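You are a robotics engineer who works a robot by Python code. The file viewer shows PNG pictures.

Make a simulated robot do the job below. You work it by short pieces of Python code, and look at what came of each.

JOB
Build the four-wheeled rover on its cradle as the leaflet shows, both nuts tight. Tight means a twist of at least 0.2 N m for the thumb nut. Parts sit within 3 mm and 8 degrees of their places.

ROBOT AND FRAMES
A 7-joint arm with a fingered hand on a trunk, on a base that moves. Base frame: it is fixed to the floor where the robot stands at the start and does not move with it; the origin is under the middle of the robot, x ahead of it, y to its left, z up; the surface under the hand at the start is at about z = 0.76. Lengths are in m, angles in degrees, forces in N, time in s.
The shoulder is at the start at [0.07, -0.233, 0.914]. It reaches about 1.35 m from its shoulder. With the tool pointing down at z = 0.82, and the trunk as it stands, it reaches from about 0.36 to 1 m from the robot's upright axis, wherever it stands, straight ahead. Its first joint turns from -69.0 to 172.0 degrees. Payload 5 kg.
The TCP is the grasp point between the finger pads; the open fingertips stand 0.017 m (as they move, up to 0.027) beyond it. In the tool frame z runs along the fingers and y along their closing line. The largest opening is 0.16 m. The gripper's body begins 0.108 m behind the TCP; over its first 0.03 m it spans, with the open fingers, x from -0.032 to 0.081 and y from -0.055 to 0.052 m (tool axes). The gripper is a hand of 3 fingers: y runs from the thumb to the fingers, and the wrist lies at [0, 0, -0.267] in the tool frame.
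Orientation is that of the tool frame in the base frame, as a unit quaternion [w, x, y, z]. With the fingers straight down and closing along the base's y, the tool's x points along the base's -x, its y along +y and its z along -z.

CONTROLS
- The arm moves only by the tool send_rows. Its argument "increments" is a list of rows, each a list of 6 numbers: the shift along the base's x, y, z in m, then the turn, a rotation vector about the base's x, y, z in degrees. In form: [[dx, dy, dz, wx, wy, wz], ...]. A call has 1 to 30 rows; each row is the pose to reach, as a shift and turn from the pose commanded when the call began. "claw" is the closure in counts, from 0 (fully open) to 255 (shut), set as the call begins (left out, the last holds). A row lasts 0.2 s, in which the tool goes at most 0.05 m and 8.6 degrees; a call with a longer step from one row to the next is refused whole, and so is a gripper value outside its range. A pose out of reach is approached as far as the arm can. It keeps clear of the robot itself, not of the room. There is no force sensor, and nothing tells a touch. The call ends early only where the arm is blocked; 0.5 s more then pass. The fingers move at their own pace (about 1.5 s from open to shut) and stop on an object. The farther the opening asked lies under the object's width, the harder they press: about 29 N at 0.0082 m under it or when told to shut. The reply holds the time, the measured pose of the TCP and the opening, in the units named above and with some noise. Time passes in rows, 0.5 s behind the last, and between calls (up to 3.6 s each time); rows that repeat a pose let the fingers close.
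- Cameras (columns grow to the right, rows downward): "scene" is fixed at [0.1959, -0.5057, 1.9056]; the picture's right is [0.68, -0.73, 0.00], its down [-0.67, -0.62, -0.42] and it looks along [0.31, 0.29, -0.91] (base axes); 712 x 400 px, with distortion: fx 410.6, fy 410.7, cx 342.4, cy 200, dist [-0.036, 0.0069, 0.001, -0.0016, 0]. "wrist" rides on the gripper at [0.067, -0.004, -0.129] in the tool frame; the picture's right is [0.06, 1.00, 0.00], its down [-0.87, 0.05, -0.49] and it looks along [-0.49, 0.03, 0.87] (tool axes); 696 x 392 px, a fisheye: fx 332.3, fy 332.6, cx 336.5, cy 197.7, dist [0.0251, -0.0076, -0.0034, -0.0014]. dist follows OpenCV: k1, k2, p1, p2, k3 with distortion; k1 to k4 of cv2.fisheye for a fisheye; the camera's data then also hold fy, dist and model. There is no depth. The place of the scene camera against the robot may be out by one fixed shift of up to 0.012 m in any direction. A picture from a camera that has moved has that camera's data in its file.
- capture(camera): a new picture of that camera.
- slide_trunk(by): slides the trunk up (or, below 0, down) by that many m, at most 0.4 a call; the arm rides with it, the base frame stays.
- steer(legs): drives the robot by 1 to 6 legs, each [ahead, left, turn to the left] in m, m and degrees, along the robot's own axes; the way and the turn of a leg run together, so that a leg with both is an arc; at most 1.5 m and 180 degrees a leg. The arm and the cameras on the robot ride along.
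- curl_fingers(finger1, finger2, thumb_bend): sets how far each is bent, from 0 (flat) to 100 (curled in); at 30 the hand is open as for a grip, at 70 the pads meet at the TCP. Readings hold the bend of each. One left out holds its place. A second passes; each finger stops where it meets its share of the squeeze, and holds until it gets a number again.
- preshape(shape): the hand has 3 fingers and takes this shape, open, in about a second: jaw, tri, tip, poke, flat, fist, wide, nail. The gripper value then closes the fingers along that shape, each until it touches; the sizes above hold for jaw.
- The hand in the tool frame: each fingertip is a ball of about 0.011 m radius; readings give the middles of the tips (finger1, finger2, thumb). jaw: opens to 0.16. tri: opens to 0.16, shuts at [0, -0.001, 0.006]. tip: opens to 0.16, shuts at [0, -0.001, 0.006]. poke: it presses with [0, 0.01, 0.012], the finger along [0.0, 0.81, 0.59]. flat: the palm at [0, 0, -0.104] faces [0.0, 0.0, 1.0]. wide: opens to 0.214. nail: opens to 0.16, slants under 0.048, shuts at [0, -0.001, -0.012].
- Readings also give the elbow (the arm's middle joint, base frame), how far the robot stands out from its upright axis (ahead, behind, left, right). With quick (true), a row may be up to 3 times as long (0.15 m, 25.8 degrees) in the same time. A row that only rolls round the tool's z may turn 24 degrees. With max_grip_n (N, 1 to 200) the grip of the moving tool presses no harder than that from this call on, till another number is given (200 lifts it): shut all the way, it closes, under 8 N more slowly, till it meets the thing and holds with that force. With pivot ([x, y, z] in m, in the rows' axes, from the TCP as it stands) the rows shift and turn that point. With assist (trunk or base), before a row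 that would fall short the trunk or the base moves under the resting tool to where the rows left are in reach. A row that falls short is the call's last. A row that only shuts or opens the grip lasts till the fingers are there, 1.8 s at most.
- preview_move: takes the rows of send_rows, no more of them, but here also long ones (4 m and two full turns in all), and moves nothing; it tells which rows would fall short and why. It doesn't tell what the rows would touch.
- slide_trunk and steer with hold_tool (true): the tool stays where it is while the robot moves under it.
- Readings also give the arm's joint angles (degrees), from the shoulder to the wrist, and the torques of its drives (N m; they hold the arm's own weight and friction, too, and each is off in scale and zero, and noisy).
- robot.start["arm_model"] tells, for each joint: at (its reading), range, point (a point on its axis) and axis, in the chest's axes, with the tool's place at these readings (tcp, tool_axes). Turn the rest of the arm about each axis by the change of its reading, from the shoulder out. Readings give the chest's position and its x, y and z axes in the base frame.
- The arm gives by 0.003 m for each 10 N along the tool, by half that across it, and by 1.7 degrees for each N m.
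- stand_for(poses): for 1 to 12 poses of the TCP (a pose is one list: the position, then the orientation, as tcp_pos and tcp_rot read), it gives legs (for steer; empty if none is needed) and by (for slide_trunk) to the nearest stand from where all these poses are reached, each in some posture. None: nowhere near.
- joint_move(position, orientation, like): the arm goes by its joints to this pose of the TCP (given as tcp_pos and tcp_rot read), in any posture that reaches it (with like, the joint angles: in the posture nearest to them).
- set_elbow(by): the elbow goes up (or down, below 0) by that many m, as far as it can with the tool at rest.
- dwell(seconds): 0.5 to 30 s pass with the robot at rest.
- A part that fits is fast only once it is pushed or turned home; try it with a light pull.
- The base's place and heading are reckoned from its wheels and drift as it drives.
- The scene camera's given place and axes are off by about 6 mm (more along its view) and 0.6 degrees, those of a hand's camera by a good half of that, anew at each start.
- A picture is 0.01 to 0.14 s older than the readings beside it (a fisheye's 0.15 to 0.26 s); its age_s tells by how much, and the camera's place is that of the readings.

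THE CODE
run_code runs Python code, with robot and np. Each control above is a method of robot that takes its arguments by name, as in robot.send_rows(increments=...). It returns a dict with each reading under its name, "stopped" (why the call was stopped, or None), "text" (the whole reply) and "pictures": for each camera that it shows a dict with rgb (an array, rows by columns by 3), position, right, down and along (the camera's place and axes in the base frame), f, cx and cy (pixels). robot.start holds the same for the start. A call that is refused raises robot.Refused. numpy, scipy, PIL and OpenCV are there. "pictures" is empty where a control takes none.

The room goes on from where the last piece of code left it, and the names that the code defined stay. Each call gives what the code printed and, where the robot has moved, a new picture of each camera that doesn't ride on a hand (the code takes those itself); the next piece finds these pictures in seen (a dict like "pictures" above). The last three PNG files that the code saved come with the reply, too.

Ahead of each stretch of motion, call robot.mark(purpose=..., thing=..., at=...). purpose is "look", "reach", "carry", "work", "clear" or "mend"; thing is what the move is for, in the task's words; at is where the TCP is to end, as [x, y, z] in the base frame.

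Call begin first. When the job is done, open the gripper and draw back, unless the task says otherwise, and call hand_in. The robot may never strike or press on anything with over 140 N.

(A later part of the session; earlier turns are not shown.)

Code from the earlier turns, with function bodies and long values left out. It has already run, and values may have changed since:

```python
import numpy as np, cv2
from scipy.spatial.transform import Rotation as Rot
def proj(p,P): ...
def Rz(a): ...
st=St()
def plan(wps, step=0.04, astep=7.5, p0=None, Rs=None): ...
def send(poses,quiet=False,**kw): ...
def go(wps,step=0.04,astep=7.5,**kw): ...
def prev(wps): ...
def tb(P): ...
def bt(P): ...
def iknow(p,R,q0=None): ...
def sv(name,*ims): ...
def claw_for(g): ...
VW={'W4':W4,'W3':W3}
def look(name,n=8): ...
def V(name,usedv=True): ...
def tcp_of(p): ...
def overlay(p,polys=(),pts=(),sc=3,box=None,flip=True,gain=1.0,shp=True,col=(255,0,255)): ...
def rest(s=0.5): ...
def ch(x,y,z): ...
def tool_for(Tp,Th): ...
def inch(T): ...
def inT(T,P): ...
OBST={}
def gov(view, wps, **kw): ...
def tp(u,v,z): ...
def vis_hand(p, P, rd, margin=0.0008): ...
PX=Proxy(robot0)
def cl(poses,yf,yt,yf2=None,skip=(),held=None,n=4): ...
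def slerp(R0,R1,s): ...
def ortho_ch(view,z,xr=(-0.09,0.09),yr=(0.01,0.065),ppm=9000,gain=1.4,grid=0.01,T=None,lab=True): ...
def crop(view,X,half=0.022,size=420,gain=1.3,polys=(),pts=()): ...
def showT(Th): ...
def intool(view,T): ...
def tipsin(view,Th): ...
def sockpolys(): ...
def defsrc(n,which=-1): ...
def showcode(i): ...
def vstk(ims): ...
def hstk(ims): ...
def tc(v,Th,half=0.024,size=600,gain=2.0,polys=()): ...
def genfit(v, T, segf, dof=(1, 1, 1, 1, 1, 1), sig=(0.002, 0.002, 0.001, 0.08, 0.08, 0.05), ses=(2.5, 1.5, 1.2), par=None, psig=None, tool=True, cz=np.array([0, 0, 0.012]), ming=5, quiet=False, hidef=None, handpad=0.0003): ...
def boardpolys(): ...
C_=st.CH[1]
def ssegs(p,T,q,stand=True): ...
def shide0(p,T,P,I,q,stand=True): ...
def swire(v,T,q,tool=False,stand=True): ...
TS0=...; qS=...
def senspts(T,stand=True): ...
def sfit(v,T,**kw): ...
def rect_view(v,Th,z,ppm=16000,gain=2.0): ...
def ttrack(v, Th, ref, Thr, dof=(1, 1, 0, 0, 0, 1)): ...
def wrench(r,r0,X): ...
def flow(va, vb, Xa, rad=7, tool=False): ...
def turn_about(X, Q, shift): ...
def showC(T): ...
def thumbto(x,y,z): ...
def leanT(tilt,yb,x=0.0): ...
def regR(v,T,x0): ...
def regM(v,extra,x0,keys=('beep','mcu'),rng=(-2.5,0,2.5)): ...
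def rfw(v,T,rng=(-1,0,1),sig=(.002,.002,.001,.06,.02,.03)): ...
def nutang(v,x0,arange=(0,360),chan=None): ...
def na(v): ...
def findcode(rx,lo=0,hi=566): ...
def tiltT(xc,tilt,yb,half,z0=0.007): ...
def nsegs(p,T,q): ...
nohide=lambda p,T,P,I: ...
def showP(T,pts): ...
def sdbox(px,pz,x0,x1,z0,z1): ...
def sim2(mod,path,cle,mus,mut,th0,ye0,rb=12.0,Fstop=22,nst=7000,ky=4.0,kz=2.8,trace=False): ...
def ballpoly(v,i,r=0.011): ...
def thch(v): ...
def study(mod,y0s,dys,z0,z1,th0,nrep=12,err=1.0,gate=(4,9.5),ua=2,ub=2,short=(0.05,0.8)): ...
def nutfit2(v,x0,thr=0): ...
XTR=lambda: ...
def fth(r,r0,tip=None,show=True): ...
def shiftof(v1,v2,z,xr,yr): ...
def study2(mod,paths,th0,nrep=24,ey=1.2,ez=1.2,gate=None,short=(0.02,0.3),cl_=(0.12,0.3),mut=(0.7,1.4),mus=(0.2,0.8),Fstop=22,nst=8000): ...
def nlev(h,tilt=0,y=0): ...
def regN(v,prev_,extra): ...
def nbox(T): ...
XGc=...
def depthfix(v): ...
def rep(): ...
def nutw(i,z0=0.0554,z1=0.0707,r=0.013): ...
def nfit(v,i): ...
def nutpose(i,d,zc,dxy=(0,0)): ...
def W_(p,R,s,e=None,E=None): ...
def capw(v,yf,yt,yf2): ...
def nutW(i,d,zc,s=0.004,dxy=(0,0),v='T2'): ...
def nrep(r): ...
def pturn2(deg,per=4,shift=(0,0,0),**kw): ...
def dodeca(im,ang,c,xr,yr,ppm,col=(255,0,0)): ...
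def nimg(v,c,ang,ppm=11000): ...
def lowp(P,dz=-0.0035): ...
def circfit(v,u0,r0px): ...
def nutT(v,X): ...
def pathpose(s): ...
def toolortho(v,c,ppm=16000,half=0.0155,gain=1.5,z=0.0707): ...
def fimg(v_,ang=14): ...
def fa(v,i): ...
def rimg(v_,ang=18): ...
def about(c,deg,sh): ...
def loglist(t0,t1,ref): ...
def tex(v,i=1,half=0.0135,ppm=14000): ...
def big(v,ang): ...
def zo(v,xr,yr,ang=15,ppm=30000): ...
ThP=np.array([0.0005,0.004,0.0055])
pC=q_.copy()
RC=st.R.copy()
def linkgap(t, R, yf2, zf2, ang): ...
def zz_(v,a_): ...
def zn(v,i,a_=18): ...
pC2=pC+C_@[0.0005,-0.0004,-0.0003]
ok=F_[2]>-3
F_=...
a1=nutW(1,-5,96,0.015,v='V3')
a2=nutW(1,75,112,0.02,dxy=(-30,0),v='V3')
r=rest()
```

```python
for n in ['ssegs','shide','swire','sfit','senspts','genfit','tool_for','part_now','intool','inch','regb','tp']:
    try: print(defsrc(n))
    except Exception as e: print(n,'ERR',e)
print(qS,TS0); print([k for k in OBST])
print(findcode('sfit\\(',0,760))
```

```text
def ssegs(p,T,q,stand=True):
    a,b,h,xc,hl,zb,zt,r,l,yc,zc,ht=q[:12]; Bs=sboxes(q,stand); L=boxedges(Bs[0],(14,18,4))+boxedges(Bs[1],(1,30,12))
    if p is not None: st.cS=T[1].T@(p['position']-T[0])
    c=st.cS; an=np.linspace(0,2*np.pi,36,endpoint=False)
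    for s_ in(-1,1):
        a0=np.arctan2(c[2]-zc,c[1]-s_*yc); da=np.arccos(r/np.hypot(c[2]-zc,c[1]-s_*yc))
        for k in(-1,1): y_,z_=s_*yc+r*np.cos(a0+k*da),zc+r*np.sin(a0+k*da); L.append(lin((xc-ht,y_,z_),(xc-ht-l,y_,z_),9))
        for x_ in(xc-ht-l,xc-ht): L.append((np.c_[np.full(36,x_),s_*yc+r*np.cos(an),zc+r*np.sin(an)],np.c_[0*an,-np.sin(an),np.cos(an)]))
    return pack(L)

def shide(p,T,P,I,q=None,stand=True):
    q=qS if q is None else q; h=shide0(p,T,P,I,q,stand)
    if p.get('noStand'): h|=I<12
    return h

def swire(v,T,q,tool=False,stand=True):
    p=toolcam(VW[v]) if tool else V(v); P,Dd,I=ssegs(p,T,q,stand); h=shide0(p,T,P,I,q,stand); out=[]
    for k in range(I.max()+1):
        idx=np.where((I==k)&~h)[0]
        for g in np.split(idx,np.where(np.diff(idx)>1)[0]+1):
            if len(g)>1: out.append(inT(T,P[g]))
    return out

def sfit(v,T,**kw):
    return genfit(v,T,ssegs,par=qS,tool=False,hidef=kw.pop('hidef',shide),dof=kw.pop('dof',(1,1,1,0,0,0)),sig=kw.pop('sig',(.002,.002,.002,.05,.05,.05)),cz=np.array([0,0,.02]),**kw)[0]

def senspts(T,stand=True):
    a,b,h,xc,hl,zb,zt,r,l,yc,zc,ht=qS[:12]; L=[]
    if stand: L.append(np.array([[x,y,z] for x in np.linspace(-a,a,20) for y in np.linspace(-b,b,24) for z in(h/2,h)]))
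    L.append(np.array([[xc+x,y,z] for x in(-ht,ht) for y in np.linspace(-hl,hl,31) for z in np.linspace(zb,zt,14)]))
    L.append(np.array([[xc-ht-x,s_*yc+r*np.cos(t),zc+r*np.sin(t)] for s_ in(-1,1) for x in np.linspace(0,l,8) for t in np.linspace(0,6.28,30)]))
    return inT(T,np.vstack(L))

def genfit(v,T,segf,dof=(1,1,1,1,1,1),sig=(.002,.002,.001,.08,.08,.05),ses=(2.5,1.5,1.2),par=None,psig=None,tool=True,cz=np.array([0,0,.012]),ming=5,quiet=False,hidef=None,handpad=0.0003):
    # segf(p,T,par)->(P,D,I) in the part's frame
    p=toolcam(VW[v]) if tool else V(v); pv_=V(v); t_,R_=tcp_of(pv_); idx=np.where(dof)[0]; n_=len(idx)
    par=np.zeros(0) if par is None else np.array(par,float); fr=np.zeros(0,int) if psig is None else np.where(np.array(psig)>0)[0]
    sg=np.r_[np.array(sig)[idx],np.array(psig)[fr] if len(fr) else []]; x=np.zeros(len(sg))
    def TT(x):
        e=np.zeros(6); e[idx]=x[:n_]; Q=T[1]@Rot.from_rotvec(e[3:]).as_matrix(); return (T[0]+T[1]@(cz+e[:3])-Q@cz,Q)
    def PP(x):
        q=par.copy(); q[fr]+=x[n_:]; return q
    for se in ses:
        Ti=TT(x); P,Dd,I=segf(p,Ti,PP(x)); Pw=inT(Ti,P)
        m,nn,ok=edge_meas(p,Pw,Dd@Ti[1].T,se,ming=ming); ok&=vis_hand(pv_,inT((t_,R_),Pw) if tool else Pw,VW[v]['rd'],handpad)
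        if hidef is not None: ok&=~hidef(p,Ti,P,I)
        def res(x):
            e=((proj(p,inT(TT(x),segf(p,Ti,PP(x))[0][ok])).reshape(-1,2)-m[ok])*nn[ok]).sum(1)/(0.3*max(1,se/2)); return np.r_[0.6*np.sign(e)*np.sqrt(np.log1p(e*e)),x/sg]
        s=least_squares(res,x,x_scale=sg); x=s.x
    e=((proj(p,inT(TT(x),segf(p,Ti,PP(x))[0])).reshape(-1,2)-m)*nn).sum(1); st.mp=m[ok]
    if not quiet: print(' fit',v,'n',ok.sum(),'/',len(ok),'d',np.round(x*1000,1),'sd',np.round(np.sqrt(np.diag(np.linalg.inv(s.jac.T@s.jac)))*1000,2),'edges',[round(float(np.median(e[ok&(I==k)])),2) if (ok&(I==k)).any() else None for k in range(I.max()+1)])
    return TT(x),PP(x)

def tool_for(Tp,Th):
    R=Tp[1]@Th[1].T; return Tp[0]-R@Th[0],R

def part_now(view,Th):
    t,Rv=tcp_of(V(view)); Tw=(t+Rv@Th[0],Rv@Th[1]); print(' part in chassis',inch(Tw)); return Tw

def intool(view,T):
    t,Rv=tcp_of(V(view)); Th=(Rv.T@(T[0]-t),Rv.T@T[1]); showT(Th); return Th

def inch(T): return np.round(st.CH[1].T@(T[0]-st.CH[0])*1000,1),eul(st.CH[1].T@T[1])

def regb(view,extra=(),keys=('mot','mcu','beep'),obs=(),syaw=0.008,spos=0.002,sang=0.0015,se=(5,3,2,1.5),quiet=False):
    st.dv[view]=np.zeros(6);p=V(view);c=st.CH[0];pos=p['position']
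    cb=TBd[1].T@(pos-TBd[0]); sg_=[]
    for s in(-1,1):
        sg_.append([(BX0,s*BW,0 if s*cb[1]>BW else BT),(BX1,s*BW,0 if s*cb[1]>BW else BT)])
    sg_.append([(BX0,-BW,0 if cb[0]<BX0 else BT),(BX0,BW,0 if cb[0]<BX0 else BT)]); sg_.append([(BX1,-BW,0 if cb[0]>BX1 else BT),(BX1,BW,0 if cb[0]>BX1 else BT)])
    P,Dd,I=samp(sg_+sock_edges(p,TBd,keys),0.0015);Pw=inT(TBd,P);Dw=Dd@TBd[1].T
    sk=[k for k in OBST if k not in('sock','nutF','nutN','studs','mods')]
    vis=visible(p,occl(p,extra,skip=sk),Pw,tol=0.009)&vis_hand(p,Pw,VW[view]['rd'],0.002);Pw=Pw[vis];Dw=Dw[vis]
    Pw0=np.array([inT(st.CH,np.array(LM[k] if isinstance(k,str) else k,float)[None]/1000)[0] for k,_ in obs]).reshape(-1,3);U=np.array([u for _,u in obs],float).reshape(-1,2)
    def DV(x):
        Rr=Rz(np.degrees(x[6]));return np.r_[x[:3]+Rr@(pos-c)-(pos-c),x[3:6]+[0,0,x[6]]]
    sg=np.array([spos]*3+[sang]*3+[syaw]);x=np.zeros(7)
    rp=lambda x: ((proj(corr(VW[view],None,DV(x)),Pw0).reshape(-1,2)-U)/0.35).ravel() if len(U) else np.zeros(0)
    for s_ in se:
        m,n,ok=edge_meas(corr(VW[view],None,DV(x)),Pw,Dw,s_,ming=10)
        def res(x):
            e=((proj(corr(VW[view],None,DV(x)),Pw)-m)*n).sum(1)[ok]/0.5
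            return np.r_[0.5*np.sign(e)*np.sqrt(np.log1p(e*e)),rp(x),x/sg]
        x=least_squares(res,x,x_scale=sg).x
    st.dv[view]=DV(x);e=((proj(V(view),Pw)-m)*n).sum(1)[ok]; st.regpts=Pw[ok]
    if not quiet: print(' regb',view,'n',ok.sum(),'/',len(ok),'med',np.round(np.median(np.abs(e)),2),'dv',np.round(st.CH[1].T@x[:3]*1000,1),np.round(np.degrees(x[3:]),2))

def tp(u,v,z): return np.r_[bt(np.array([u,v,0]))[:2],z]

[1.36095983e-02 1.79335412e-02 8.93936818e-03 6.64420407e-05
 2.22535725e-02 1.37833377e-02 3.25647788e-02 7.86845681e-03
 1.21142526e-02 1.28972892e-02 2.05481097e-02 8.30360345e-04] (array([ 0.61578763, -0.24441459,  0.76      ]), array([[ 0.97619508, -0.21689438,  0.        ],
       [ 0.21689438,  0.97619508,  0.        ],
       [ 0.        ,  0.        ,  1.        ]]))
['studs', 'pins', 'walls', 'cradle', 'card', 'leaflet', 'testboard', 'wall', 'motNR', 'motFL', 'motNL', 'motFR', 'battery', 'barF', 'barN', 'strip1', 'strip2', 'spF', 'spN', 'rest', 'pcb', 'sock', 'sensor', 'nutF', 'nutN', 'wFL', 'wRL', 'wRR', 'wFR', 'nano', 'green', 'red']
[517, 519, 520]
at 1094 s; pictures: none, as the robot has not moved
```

```python
XS_=TS0[0]+[0,0,0.02]; out=[]
for v in VW:
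    if 'rd' not in VW[v] or 'rgb' not in VW[v] or VW[v].get('model')!='fisheye' or v.startswith('tmp'): continue
    try: p=V(v)
    except Exception: continue
    d=XS_-p['position']; D=np.linalg.norm(d); u=proj(p,XS_)
    if d@p['along']>0.4*D and 30<u[0]<666 and 20<u[1]<372 and D<0.30 and vis_hand(p,XS_[None],VW[v]['rd'],0.008)[0]:
        az=np.degrees(np.arctan2(*(TS0[1].T@-d)[[1,0]])); out.append((round(D*1000),v,round(az),round(np.degrees(np.arcsin(-d[2]/D)))))
out.sort(); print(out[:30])
sel=[];bins=set()
for o in out:
    k=(o[2]//25,o[3]//12)
    if k not in bins: bins.add(k); sel.append(o)
sel=sel[:8]; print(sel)
ims=[crop(o[1],XS_,0.036,380,gain=1.5) for o in sel]; ims+= [ims[0]*0]*(8-len(ims))
sv('a.png',vstk([hstk(ims[:4]),hstk(ims[4:8])]))
print(defsrc('sboxes'))
```

```text
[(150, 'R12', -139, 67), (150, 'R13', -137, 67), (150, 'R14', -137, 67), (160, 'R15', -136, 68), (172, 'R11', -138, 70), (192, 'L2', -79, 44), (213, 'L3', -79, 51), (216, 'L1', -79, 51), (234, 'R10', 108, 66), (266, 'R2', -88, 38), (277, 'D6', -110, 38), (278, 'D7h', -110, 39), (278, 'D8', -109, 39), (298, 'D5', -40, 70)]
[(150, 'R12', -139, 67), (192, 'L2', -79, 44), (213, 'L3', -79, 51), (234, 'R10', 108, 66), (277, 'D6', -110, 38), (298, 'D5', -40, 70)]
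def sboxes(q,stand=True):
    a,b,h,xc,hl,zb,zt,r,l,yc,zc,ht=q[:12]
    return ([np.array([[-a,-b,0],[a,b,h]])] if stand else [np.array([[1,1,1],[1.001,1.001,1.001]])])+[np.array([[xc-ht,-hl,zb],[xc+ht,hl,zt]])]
at 1094 s; pictures: a.png
```

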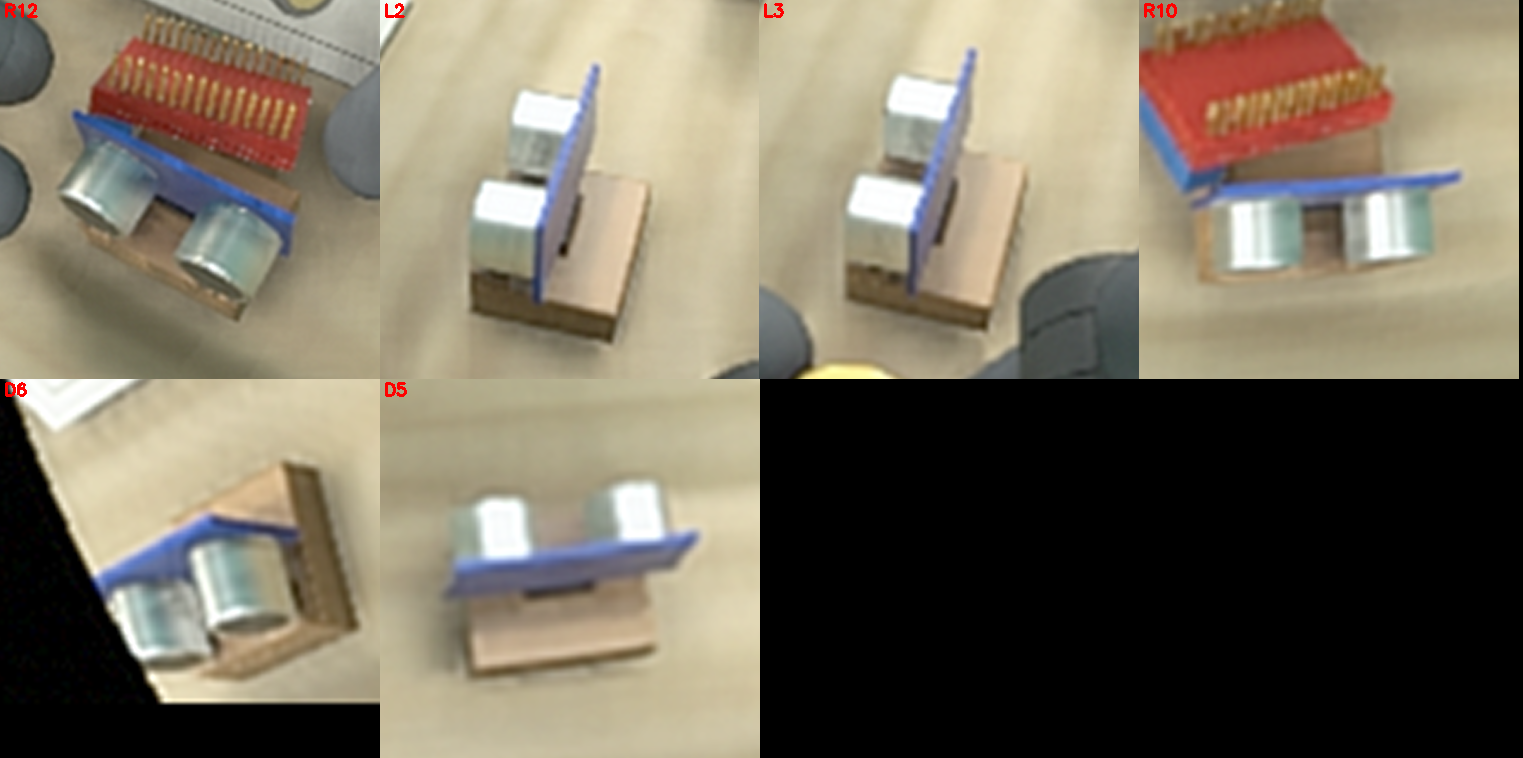

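```python
L_=findcode('max_grip_n=12',0,698); print(L_)
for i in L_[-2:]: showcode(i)
L_=findcode(r"0\.56,-0\.235",0,698); print(L_)
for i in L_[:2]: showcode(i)
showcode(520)
```

```text
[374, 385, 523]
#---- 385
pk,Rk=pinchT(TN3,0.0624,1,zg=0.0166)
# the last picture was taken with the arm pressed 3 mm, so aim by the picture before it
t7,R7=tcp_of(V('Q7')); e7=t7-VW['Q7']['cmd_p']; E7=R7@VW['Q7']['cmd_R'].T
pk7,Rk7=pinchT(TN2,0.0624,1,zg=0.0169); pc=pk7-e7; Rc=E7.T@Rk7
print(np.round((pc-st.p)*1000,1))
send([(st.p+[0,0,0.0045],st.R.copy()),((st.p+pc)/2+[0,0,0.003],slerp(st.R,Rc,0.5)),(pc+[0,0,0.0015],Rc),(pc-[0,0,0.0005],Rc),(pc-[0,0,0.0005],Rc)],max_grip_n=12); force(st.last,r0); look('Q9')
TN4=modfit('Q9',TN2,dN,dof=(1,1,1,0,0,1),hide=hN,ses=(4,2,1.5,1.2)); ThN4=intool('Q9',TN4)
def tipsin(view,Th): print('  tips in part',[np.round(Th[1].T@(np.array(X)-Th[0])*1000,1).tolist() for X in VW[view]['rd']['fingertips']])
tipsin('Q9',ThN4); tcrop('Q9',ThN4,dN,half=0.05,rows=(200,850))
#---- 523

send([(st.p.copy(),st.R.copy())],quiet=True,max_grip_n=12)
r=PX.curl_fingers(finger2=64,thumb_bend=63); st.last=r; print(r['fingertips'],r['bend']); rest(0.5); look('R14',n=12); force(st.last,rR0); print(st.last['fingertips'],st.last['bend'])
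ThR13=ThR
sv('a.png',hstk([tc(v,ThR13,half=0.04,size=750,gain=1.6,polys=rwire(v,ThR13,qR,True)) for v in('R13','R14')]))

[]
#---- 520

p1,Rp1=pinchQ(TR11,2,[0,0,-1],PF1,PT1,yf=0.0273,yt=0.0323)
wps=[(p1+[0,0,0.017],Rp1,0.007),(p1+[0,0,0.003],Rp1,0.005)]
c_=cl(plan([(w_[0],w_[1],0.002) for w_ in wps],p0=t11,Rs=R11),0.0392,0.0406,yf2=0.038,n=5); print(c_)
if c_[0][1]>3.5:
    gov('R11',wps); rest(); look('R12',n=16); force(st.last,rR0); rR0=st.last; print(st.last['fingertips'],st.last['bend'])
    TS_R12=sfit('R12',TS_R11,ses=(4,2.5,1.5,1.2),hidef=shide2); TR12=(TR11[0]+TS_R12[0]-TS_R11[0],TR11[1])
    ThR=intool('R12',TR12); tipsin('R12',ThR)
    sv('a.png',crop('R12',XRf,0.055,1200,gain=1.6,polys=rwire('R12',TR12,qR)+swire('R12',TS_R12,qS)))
at 1094 s; pictures: none, as the robot has not moved
```

```python
RS_=TS0[1]@Rz(90)@np.diag([-1.,1,-1])
def senspose(T,zt_,dx=0,dy=0,R=None):
    R=T[1]@Rz(90)@np.diag([-1.,1,-1]) if R is None else R
    return inT(T,np.array([[-0.006+dx,dy,zt_]]))[0]-R@np.array([0,0,0.0055]),R
t26,R26=tcp_of(V('V26'))
wS=[(tp(0.50,-0.14,0.905),RS_,0.045),(tp(0.556,-0.225,0.885),RS_,0.045),(tp(0.556,-0.33,0.862),RS_,0.045),(senspose(TS0,0.058)[0],RS_,0.02)]
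for gap in(0.045,0.034):
    y_=gap/2+0.011
    print(cl(plan([(w[0],w[1],0.004) for w in wS],p0=t26,Rs=R26),y_,y_+0.001,n=4), cl([senspose(TS0,z) for z in(0.058,0.045,0.035,0.025)],y_,y_+0.001,n=4))
P_=plan(wS); r_=prev(P_); print(defsrc('gov')); 
try: print(iknow(P_[-1]))
except Exception as e: print(defsrc('iknow'))
print(np.round([tb(x) for x in (OBST['card'][OBST['card'][:,2].argmax()],)],3))
```

```text
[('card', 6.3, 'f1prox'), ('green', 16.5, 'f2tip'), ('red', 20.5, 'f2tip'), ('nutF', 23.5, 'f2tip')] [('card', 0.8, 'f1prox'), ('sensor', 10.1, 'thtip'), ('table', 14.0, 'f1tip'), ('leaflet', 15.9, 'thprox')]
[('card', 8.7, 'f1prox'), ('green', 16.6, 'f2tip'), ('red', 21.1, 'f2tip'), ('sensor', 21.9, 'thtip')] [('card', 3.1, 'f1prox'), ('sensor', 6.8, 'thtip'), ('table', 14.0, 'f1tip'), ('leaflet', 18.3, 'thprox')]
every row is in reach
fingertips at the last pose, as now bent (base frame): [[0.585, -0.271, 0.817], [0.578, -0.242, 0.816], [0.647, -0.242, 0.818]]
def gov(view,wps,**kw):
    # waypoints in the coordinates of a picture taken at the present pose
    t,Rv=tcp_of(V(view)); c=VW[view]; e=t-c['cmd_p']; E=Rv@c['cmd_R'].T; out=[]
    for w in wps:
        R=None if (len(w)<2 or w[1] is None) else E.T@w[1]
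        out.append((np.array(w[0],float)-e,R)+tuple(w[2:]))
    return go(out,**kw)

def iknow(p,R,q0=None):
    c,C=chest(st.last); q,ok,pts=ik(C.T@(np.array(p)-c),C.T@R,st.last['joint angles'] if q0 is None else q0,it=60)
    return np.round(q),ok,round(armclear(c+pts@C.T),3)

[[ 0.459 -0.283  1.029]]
at 1094 s; pictures: scene
```

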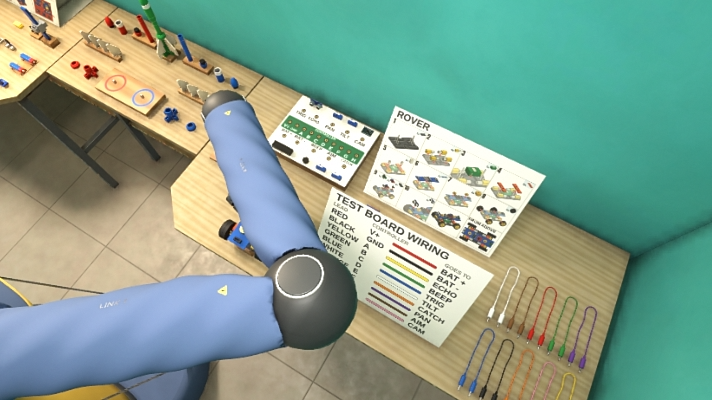

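```python
Cq=np.array([tb(x) for x in OBST['card']]); print(Cq.min(0).round(3),Cq.max(0).round(3))
for z in(0.762,0.80,0.85,0.90,0.95,1.0):
    s=Cq[(abs(Cq[:,2]-z)<0.008)&(abs(Cq[:,1]+0.36)<0.04)]; print(z,np.round([s[:,0].min(),s[:,0].max()],3) if len(s) else None)
pts=OBST['card'][::23]
sv('a.png',vstk([hstk([overlay(V(v),sc=1.08,gain=1.2) for v in row]) for row in(('R10','R12'),('L3','V1'))]))
print(defsrc('armclear'))
g=senspose(TS0,0.025); print(iknow(*g), iknow(*P_[-1][:2]))
```

```text
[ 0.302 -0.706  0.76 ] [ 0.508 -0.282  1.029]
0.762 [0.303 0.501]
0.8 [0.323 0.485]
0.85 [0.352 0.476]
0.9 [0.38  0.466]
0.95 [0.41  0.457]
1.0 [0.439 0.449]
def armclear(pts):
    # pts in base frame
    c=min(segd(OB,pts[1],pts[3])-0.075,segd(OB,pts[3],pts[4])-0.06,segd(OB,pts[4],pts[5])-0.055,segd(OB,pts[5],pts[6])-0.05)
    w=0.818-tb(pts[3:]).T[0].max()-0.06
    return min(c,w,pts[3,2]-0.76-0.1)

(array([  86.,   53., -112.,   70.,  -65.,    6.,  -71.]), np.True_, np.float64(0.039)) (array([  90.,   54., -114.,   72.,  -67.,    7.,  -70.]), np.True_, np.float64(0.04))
at 1094 s; pictures: a.png
```

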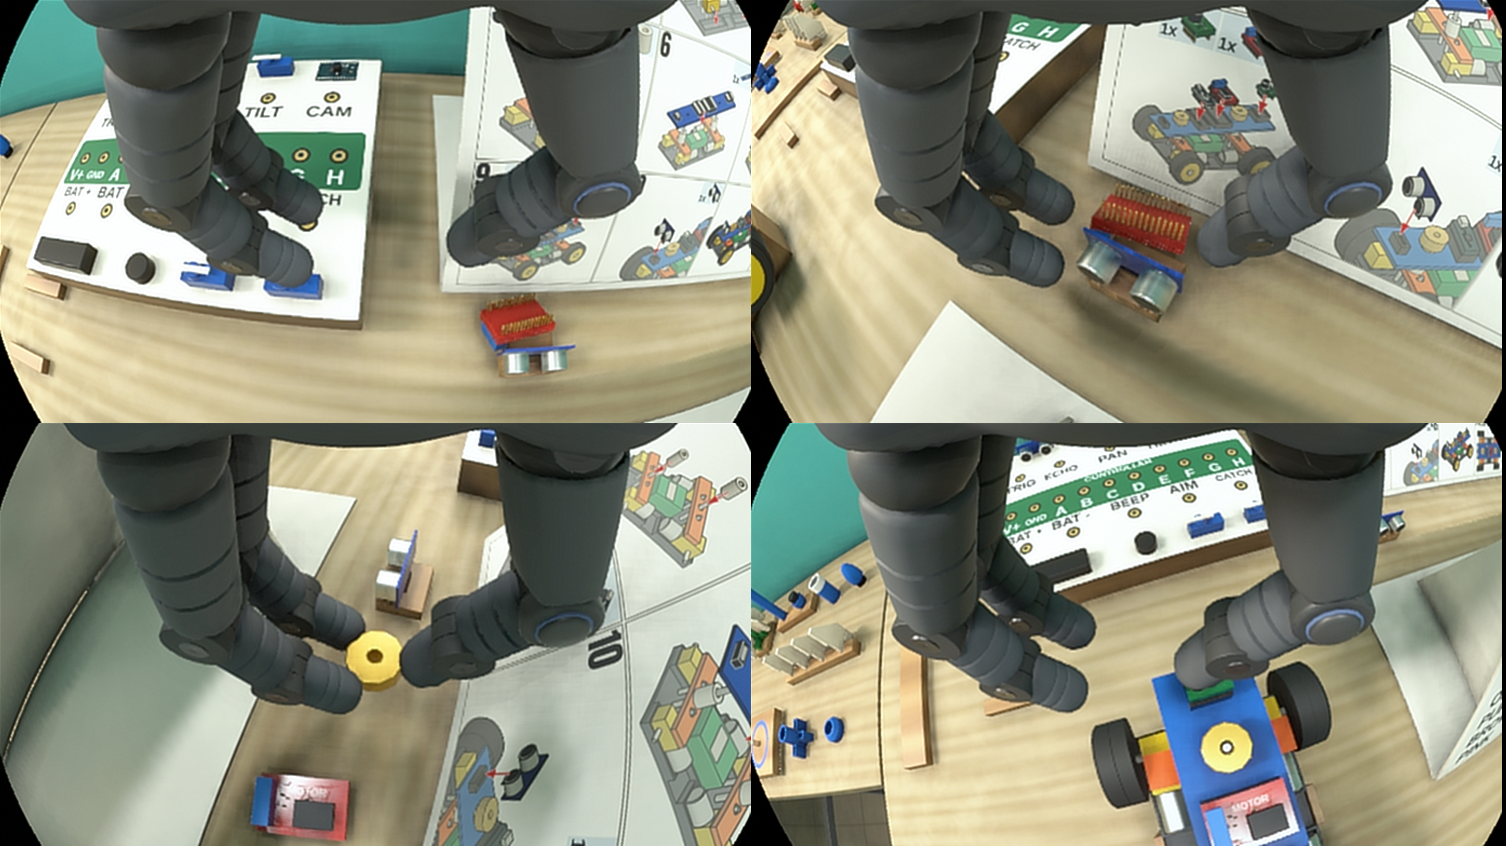

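```python
PX.mark(purpose='reach',thing='ultrasonic sensor',at=senspose(TS0,0.025)[0].tolist())
r=go(wS,claw=claw_for(0.034),quiet=True); r=rest(); rfree=r; print(r['joint angles'])
look('S1',n=20); st.dv['S1']=np.zeros(6)
sv('a.png',crop('S1',XS_,0.05,900,gain=1.5,polys=swire('S1',TS0,qS)))
sv('b.png',overlay(V('S1'),sc=2.0,gain=1.3))
```

```text
[94.7, 52.4, -122.7, 73.6, -62.7, 10.2, -67.0]
at 1098 s; pictures: scene, a.png, b.png
```

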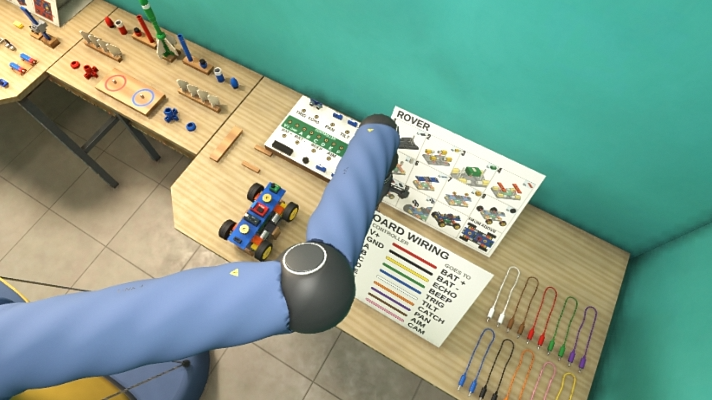

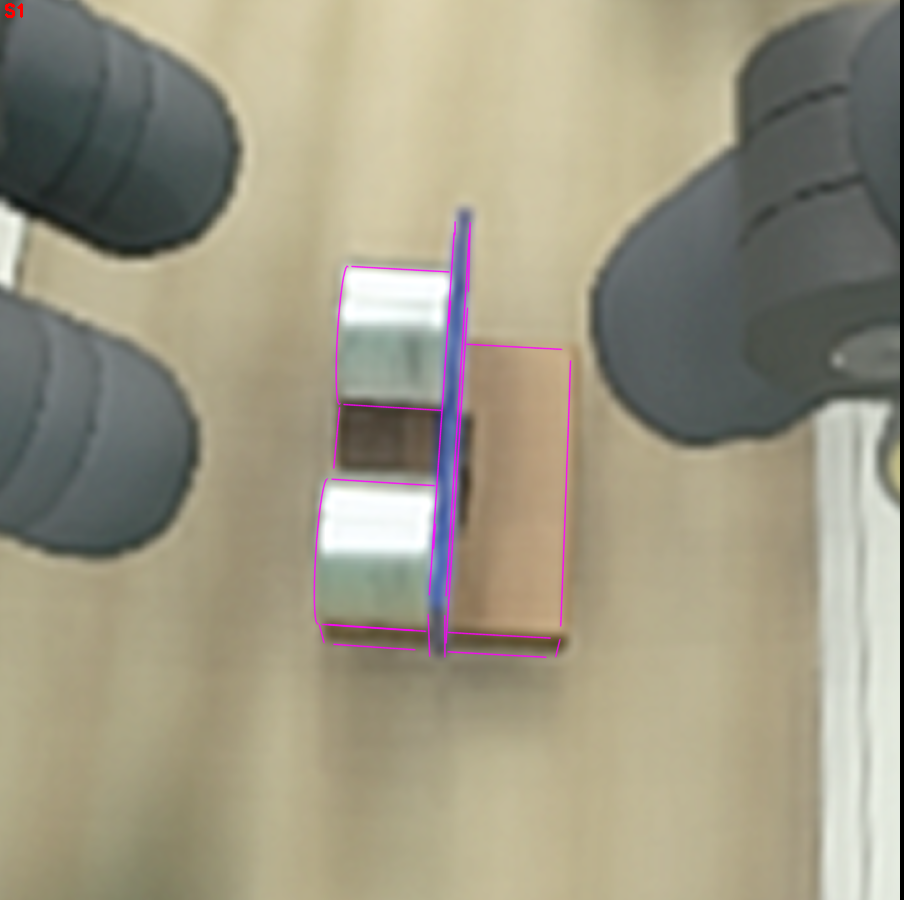

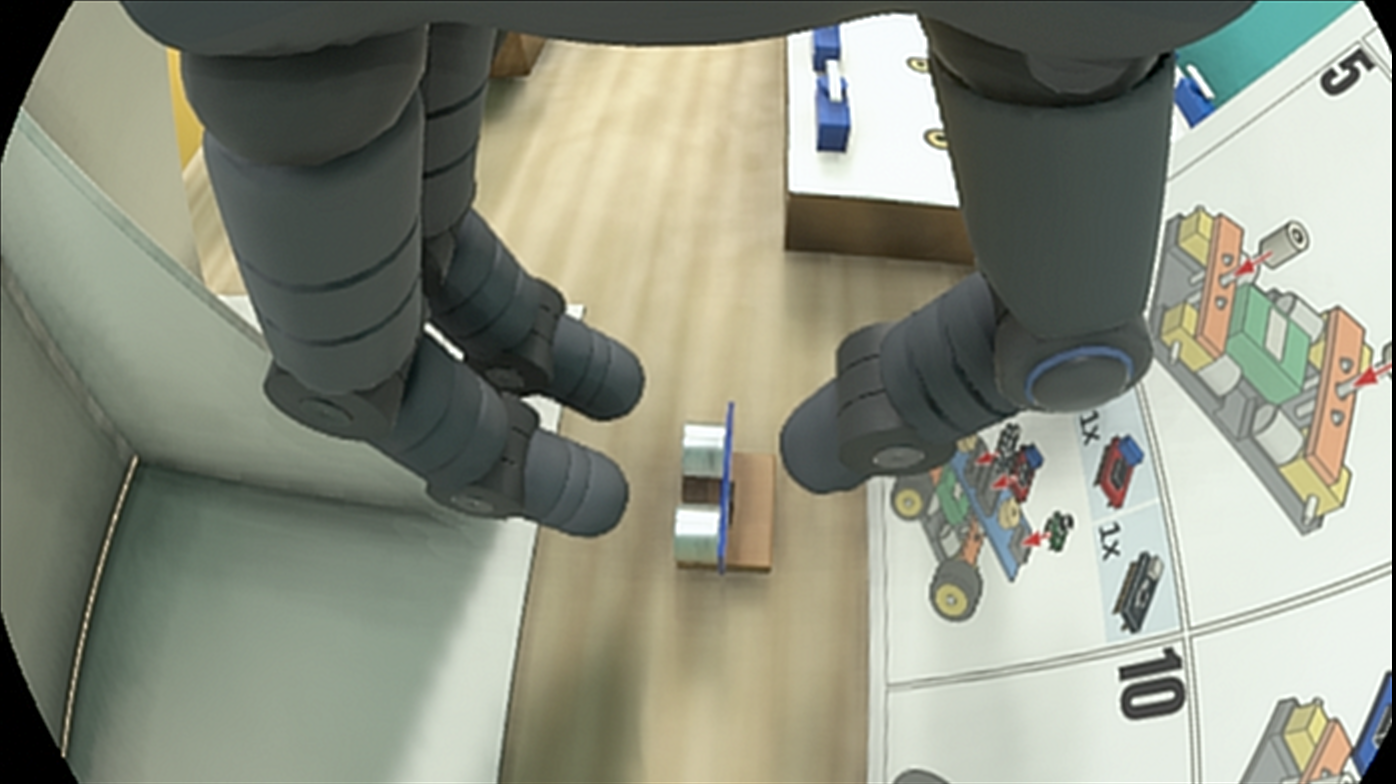

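```python
TS1=sfit('S1',TS0,dof=(1,1,1,0,0,1),sig=(.002,.002,.0015,.05,.05,.02),ses=(3,2,1.5,1.2)); Th=intool('S1',TS1); tipsin('S1',Th)
g=senspose(TS1,0.0248,dx=-0.0003)
r=gov('S1',[(g[0]+[0,0,0.008],g[1],0.014),(g[0],g[1],0.004)],quiet=True); r=rest(); F_=nrep(r)
look('S2',n=20); st.dv['S2']=np.zeros(6)
TS2=sfit('S2',TS1,dof=(1,1,1,0,0,1),sig=(.002,.002,.0015,.05,.05,.02),ses=(4,2.5,1.5,1.2)); Th=intool('S2',TS2); tipsin('S2',Th)
sv('a.png',hstk([crop('S2',XS_,0.04,750,gain=1.5,polys=pp) for pp in((),swire('S2',TS2,qS))]))
```

```text
fit S1 n 235 / 496 d [0.1 0.3 1.1 1.7] sd [0.03 0.16 0.47 1.98] edges [-0.07, -0.13, 0.09, -0.06, None, None, -0.16, None, 0.64, -0.05, None, None, -0.07, 0.35, 0.14, -0.14, 0.04, -0.04, -0.64, None, 0.18, -0.19, None, -0.24, -0.15, -0.0, 0.25, -0.52, None, -0.07, 0.26, -0.45]
  in tool [-1.1 -4.3 61.2] yaw 90.2 up [0.1 0.1]
  tips in part [[-30.9, -16.7, 54.5], [-30.8, 14.1, 54.8], [23.9, -0.9, 55.4]]
 F [ 0.1 -0.3 -0.5] tw 0.06 J7 -66.6 [[27.0, 7.0], [27.0, 6.0], [-28.0, 6.0]] [ -2.6   0.5 -30.4]
 fit S2 n 249 / 496 d [-0.7  1.1 -1.  -2.7] sd [0.02 0.15 0.4  1.43] edges [-0.03, -0.18, -0.2, 0.18, None, None, -0.16, None, None, -0.13, None, None, -0.04, -0.29, 0.08, -0.07, -0.16, 0.46, -0.57, None, 0.2, -0.03, -0.33, -0.05, -0.49, -0.12, 0.28, -0.01, None, -0.2, 0.6, -0.05]
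  in tool [ 0.3 -6.  31.3] yaw 89.8 up [-0.2 -0.1]
  tips in part [[-32.8, -15.2, 24.4], [-32.6, 15.6, 24.9], [22.0, 0.2, 25.7]]
at 1100 s; pictures: scene, a.png
```

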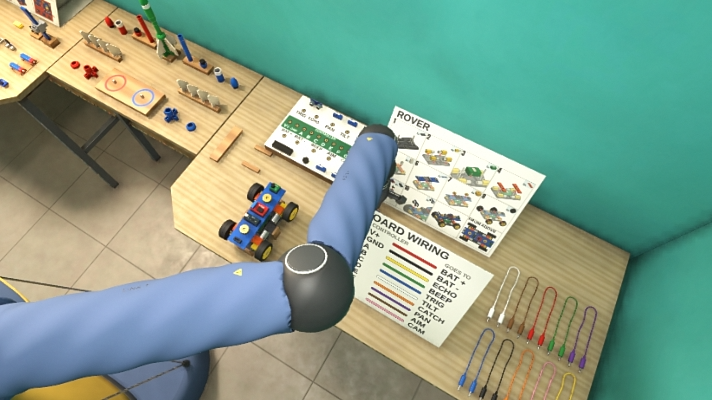

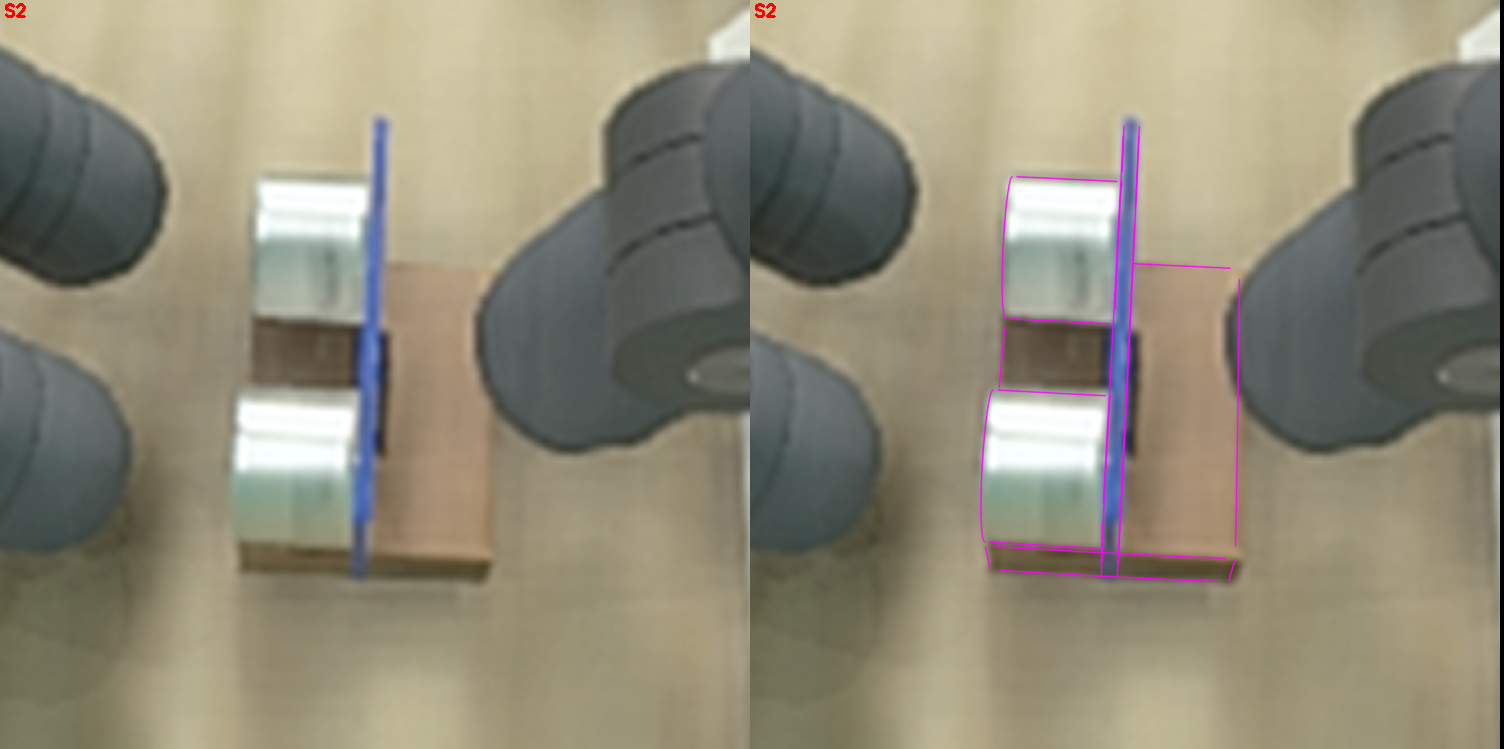

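```python
PX.mark(purpose='reach',thing='ultrasonic sensor, grip',at=st.p.tolist())
r=send([(st.p+TS0[1]@[-0.0004,0,0],st.R.copy())],quiet=True,max_grip_n=12)
r=PX.curl_fingers(finger1=69,finger2=69,thumb_bend=70); st.last=r; print(r['fingertips'],r['bend']); r=rest(); F_=nrep(r); print(r['bend'],r['finger_gap'])
look('S3',n=20); st.dv['S3']=np.zeros(6)
sv('a.png',hstk([crop('S3',XS_,0.04,750,gain=1.7,polys=pp) for pp in((),swire('S3',TS2,qS))]))
```

```text
[[0.015, 0.0174, 0.0086], [-0.0158, 0.0157, 0.007], [0.0001, -0.0151, 0.0054]] [66.0, 67.0, 70.0]
 F [-1.  -0.  -1.5] tw 0.02 J7 -66.6 [[17.0, 9.0], [17.0, 8.0], [-15.0, 6.0]] [ -2.1   1.  -31.3]
[66.0, 67.0, 70.0] 0.02
at 1102 s; pictures: scene, a.png
```

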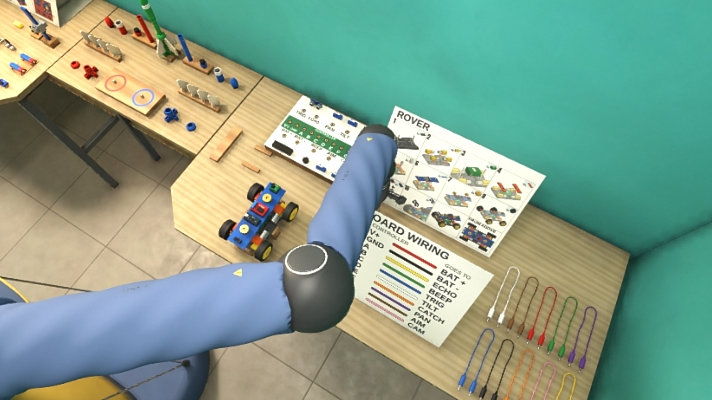

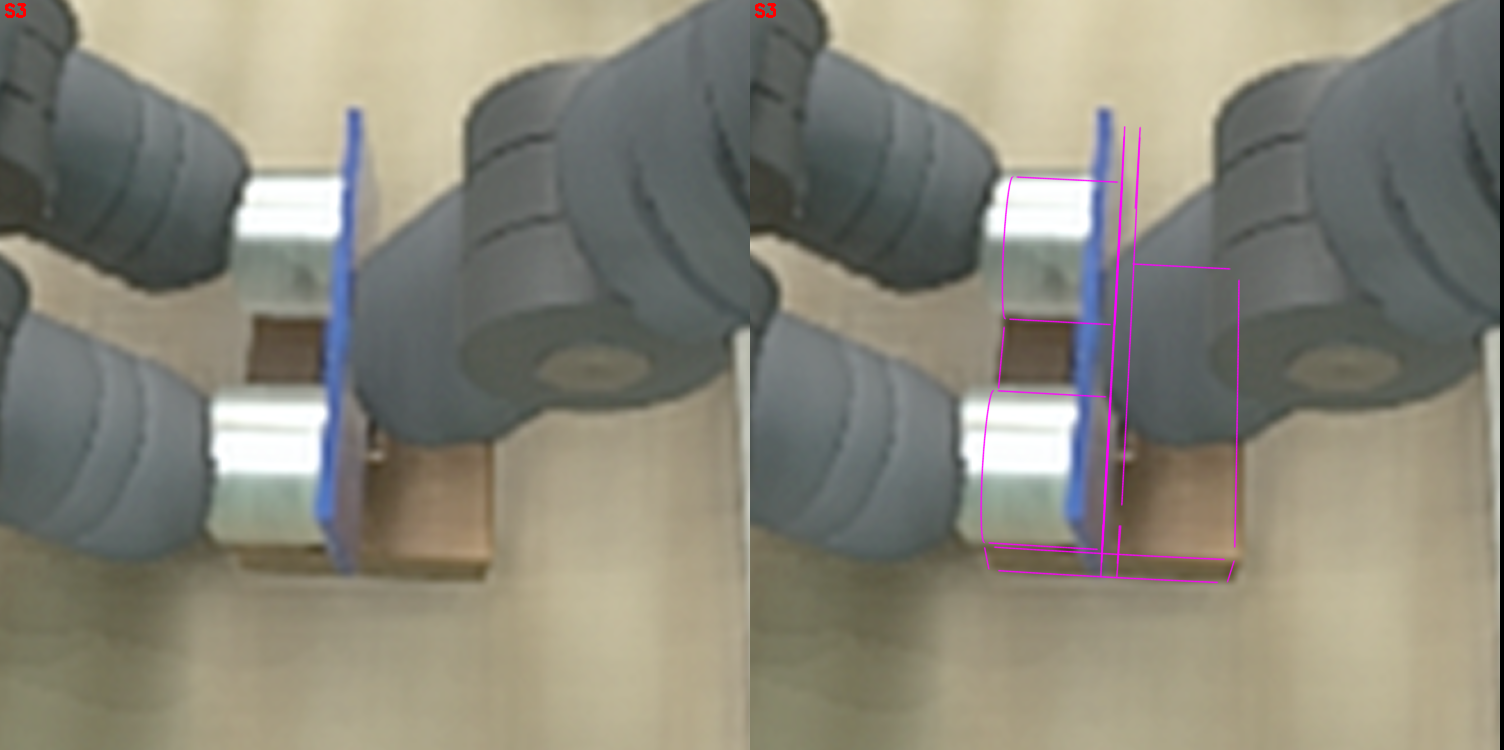

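```python
PX.mark(purpose='carry',thing='ultrasonic sensor',at=ch(-0.094,0,0.086).tolist())
pS=st.p.copy()
r=go([(pS+TS0[1]@[-0.0005,0,0.009],None,0.003),(pS+TS0[1]@[0,0,0.028],None,0.007)],quiet=True); r=rest(); F_=nrep(r); print(r['bend'],r['finger_gap'])
look('S4',n=24); st.dv['S4']=np.zeros(6); t4,R4=tcp_of(V('S4'))
sv('a.png',hstk([crop('S4',t4+R4@[0,0,0.012],0.04,750,gain=1.8),crop('S3',XS_,0.04,750,gain=1.8)]))
```

```text
F [ 0.2  0.2 -0.9] tw 0.0 J7 -66.6 [[17.0, 9.0], [17.0, 8.0], [-15.0, 6.0]] [-4.   0.9 -3.6]
[66.0, 67.0, 70.0] 0.02
at 1105 s; pictures: scene, a.png
```

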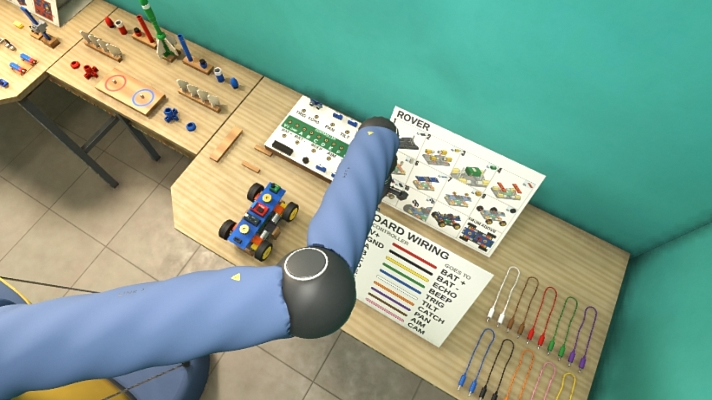

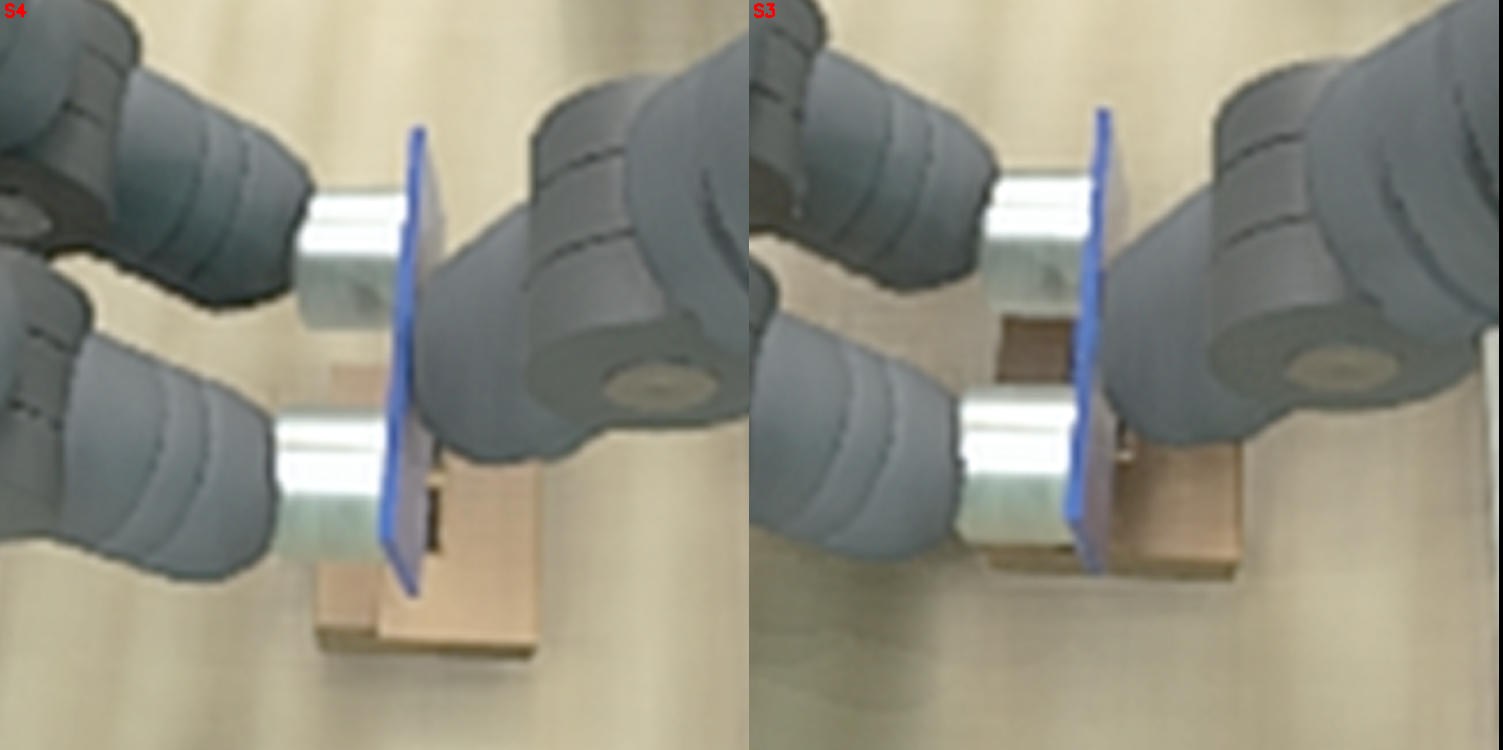

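```python
def ssegs2(p,T,q): return ssegs(p,T,q,False)
def shide3(p,T,P,I): return shide0(p,T,P,I,qS,False)|(I<12)
def rot_about(T,ax,deg,c):
    Q=T[1]@Rot.from_rotvec(np.radians(deg)*np.array(ax,float)).as_matrix(); return (T[0]+T[1]@c-Q@c,Q)
def stfit(v,T,ses=(4,2.5,1.5,1.2),sig=(.002,.002,.002,.05,.08,.05),**kw):
    return genfit(v,T,ssegs2,par=qS,tool=True,hidef=shide3,sig=sig,cz=np.array([-0.006,0,.023]),ses=ses,**kw)[0]
T_=rot_about(Th,(0,1,0),-7,np.array([0,0,0.008]))
ThS4=stfit('S4',T_,ses=(6,4,2.5,1.5,1.2)); ThS4=stfit('S4',ThS4,ses=(2,1.5,1.2)); showT(ThS4); tipsin('S4',ThS4)
def hdr(T,x=0.0022,y=0.0068,z0=0.009,z1=0.0138,zp=0.003,yp=0.0057):
    L=[np.array([[-x,-y,z],[x,-y,z],[x,y,z],[-x,y,z],[-x,-y,z]]) for z in(z0,z1)]
    L+=[np.array([[0,yy,z0],[0,yy,zp]]) for yy in(-yp,yp)]
    return [inT(T,l) for l in L]
print(defsrc('tc'))
sv('a.png',hstk([tc('S4',ThS4,half=0.035,size=750,gain=1.8,polys=pp) for pp in((),swire('S4',ThS4,qS,True,False)+hdr(ThS4))]))
```

```text
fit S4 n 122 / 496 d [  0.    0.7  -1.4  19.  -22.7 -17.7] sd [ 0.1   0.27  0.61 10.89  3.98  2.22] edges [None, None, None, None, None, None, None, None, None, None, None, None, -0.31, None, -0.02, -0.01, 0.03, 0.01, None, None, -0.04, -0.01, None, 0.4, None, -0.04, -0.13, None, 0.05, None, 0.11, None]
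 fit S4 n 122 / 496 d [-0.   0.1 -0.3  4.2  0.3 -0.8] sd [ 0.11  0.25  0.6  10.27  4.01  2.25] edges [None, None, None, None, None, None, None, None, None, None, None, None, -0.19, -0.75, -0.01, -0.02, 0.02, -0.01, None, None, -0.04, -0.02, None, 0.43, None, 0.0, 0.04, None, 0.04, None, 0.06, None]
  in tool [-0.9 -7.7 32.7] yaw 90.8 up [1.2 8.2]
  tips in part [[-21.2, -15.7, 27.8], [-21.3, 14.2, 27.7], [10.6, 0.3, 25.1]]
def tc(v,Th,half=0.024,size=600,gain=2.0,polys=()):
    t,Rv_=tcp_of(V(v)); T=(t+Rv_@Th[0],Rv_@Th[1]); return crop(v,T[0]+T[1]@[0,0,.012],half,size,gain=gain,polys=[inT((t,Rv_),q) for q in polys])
at 1105 s; pictures: a.png
```

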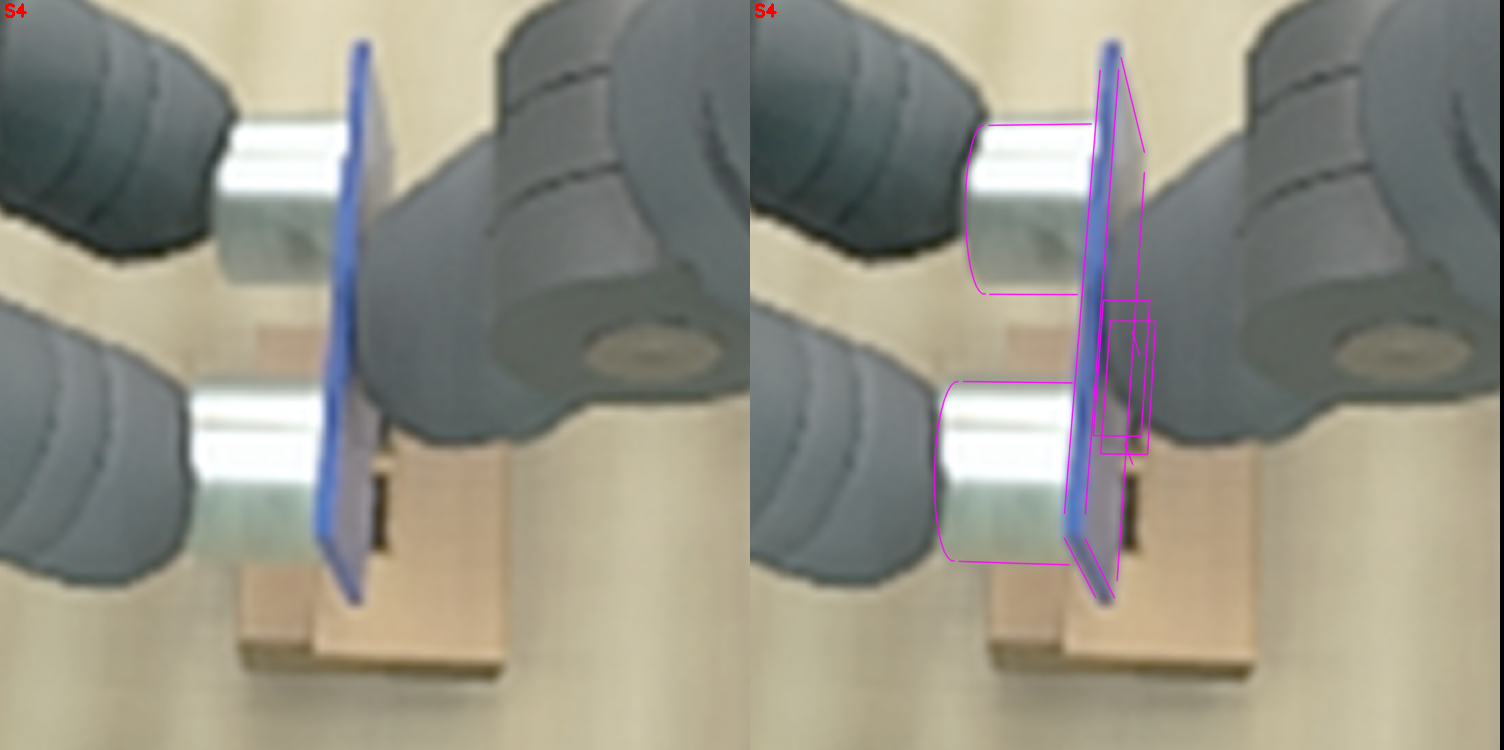

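```python
ThS=ThS4
def TSk(h,dx=0,dy=0): return (ch(-0.0881+dx/1000,dy/1000,0.0549+h/1000),C_.copy())
ph,Rh=tool_for(TSk(16),ThS); e_=t26-VW['V26']['cmd_p']; print(np.round(C_.T@e_*1000,1))
wB=[(tp(0.555,-0.335,0.872),None,0.03),(tp(0.556,-0.225,0.897),None,0.045),(tp(0.50,-0.14,0.922),slerp(st.R,Rh,0.3),0.045),(ph+C_@[0.035,-0.008,0.024],Rh,0.045),(ph-e_+[0,0,0.008],Rh,0.02),(ph-e_,Rh,0.008)]
held=senspts(ThS,False)[::5]; held=np.r_[held,inT(ThS,np.array([[0,y,0.003] for y in(-0.006,0,0.006)]))]
c_=cl(plan([(w[0],w[1],0.004) for w in wB]),0.017,0.015,skip=('sensor',),held=held,n=5); print(c_)
P_=plan(wB); r_=prev(P_); print(len(P_),iknow(ph,Rh))
```

```text
[-1.   0.2 -1.8]
[('card', 11.0, 'f1prox'), ('sock', 11.5, 'held'), ('nutN', 18.9, 'thtip'), ('pcb', 20.0, 'held'), ('red', 20.7, 'held')]
every row is in reach
fingertips at the last pose, as now bent (base frame): [[0.256, -0.078, 0.901], [0.249, -0.049, 0.9], [0.282, -0.057, 0.898]]
16 (array([ 105.,   55., -125.,  127.,  -71.,    1.,  -23.]), np.True_, np.float64(0.219))
at 1105 s; pictures: scene
```

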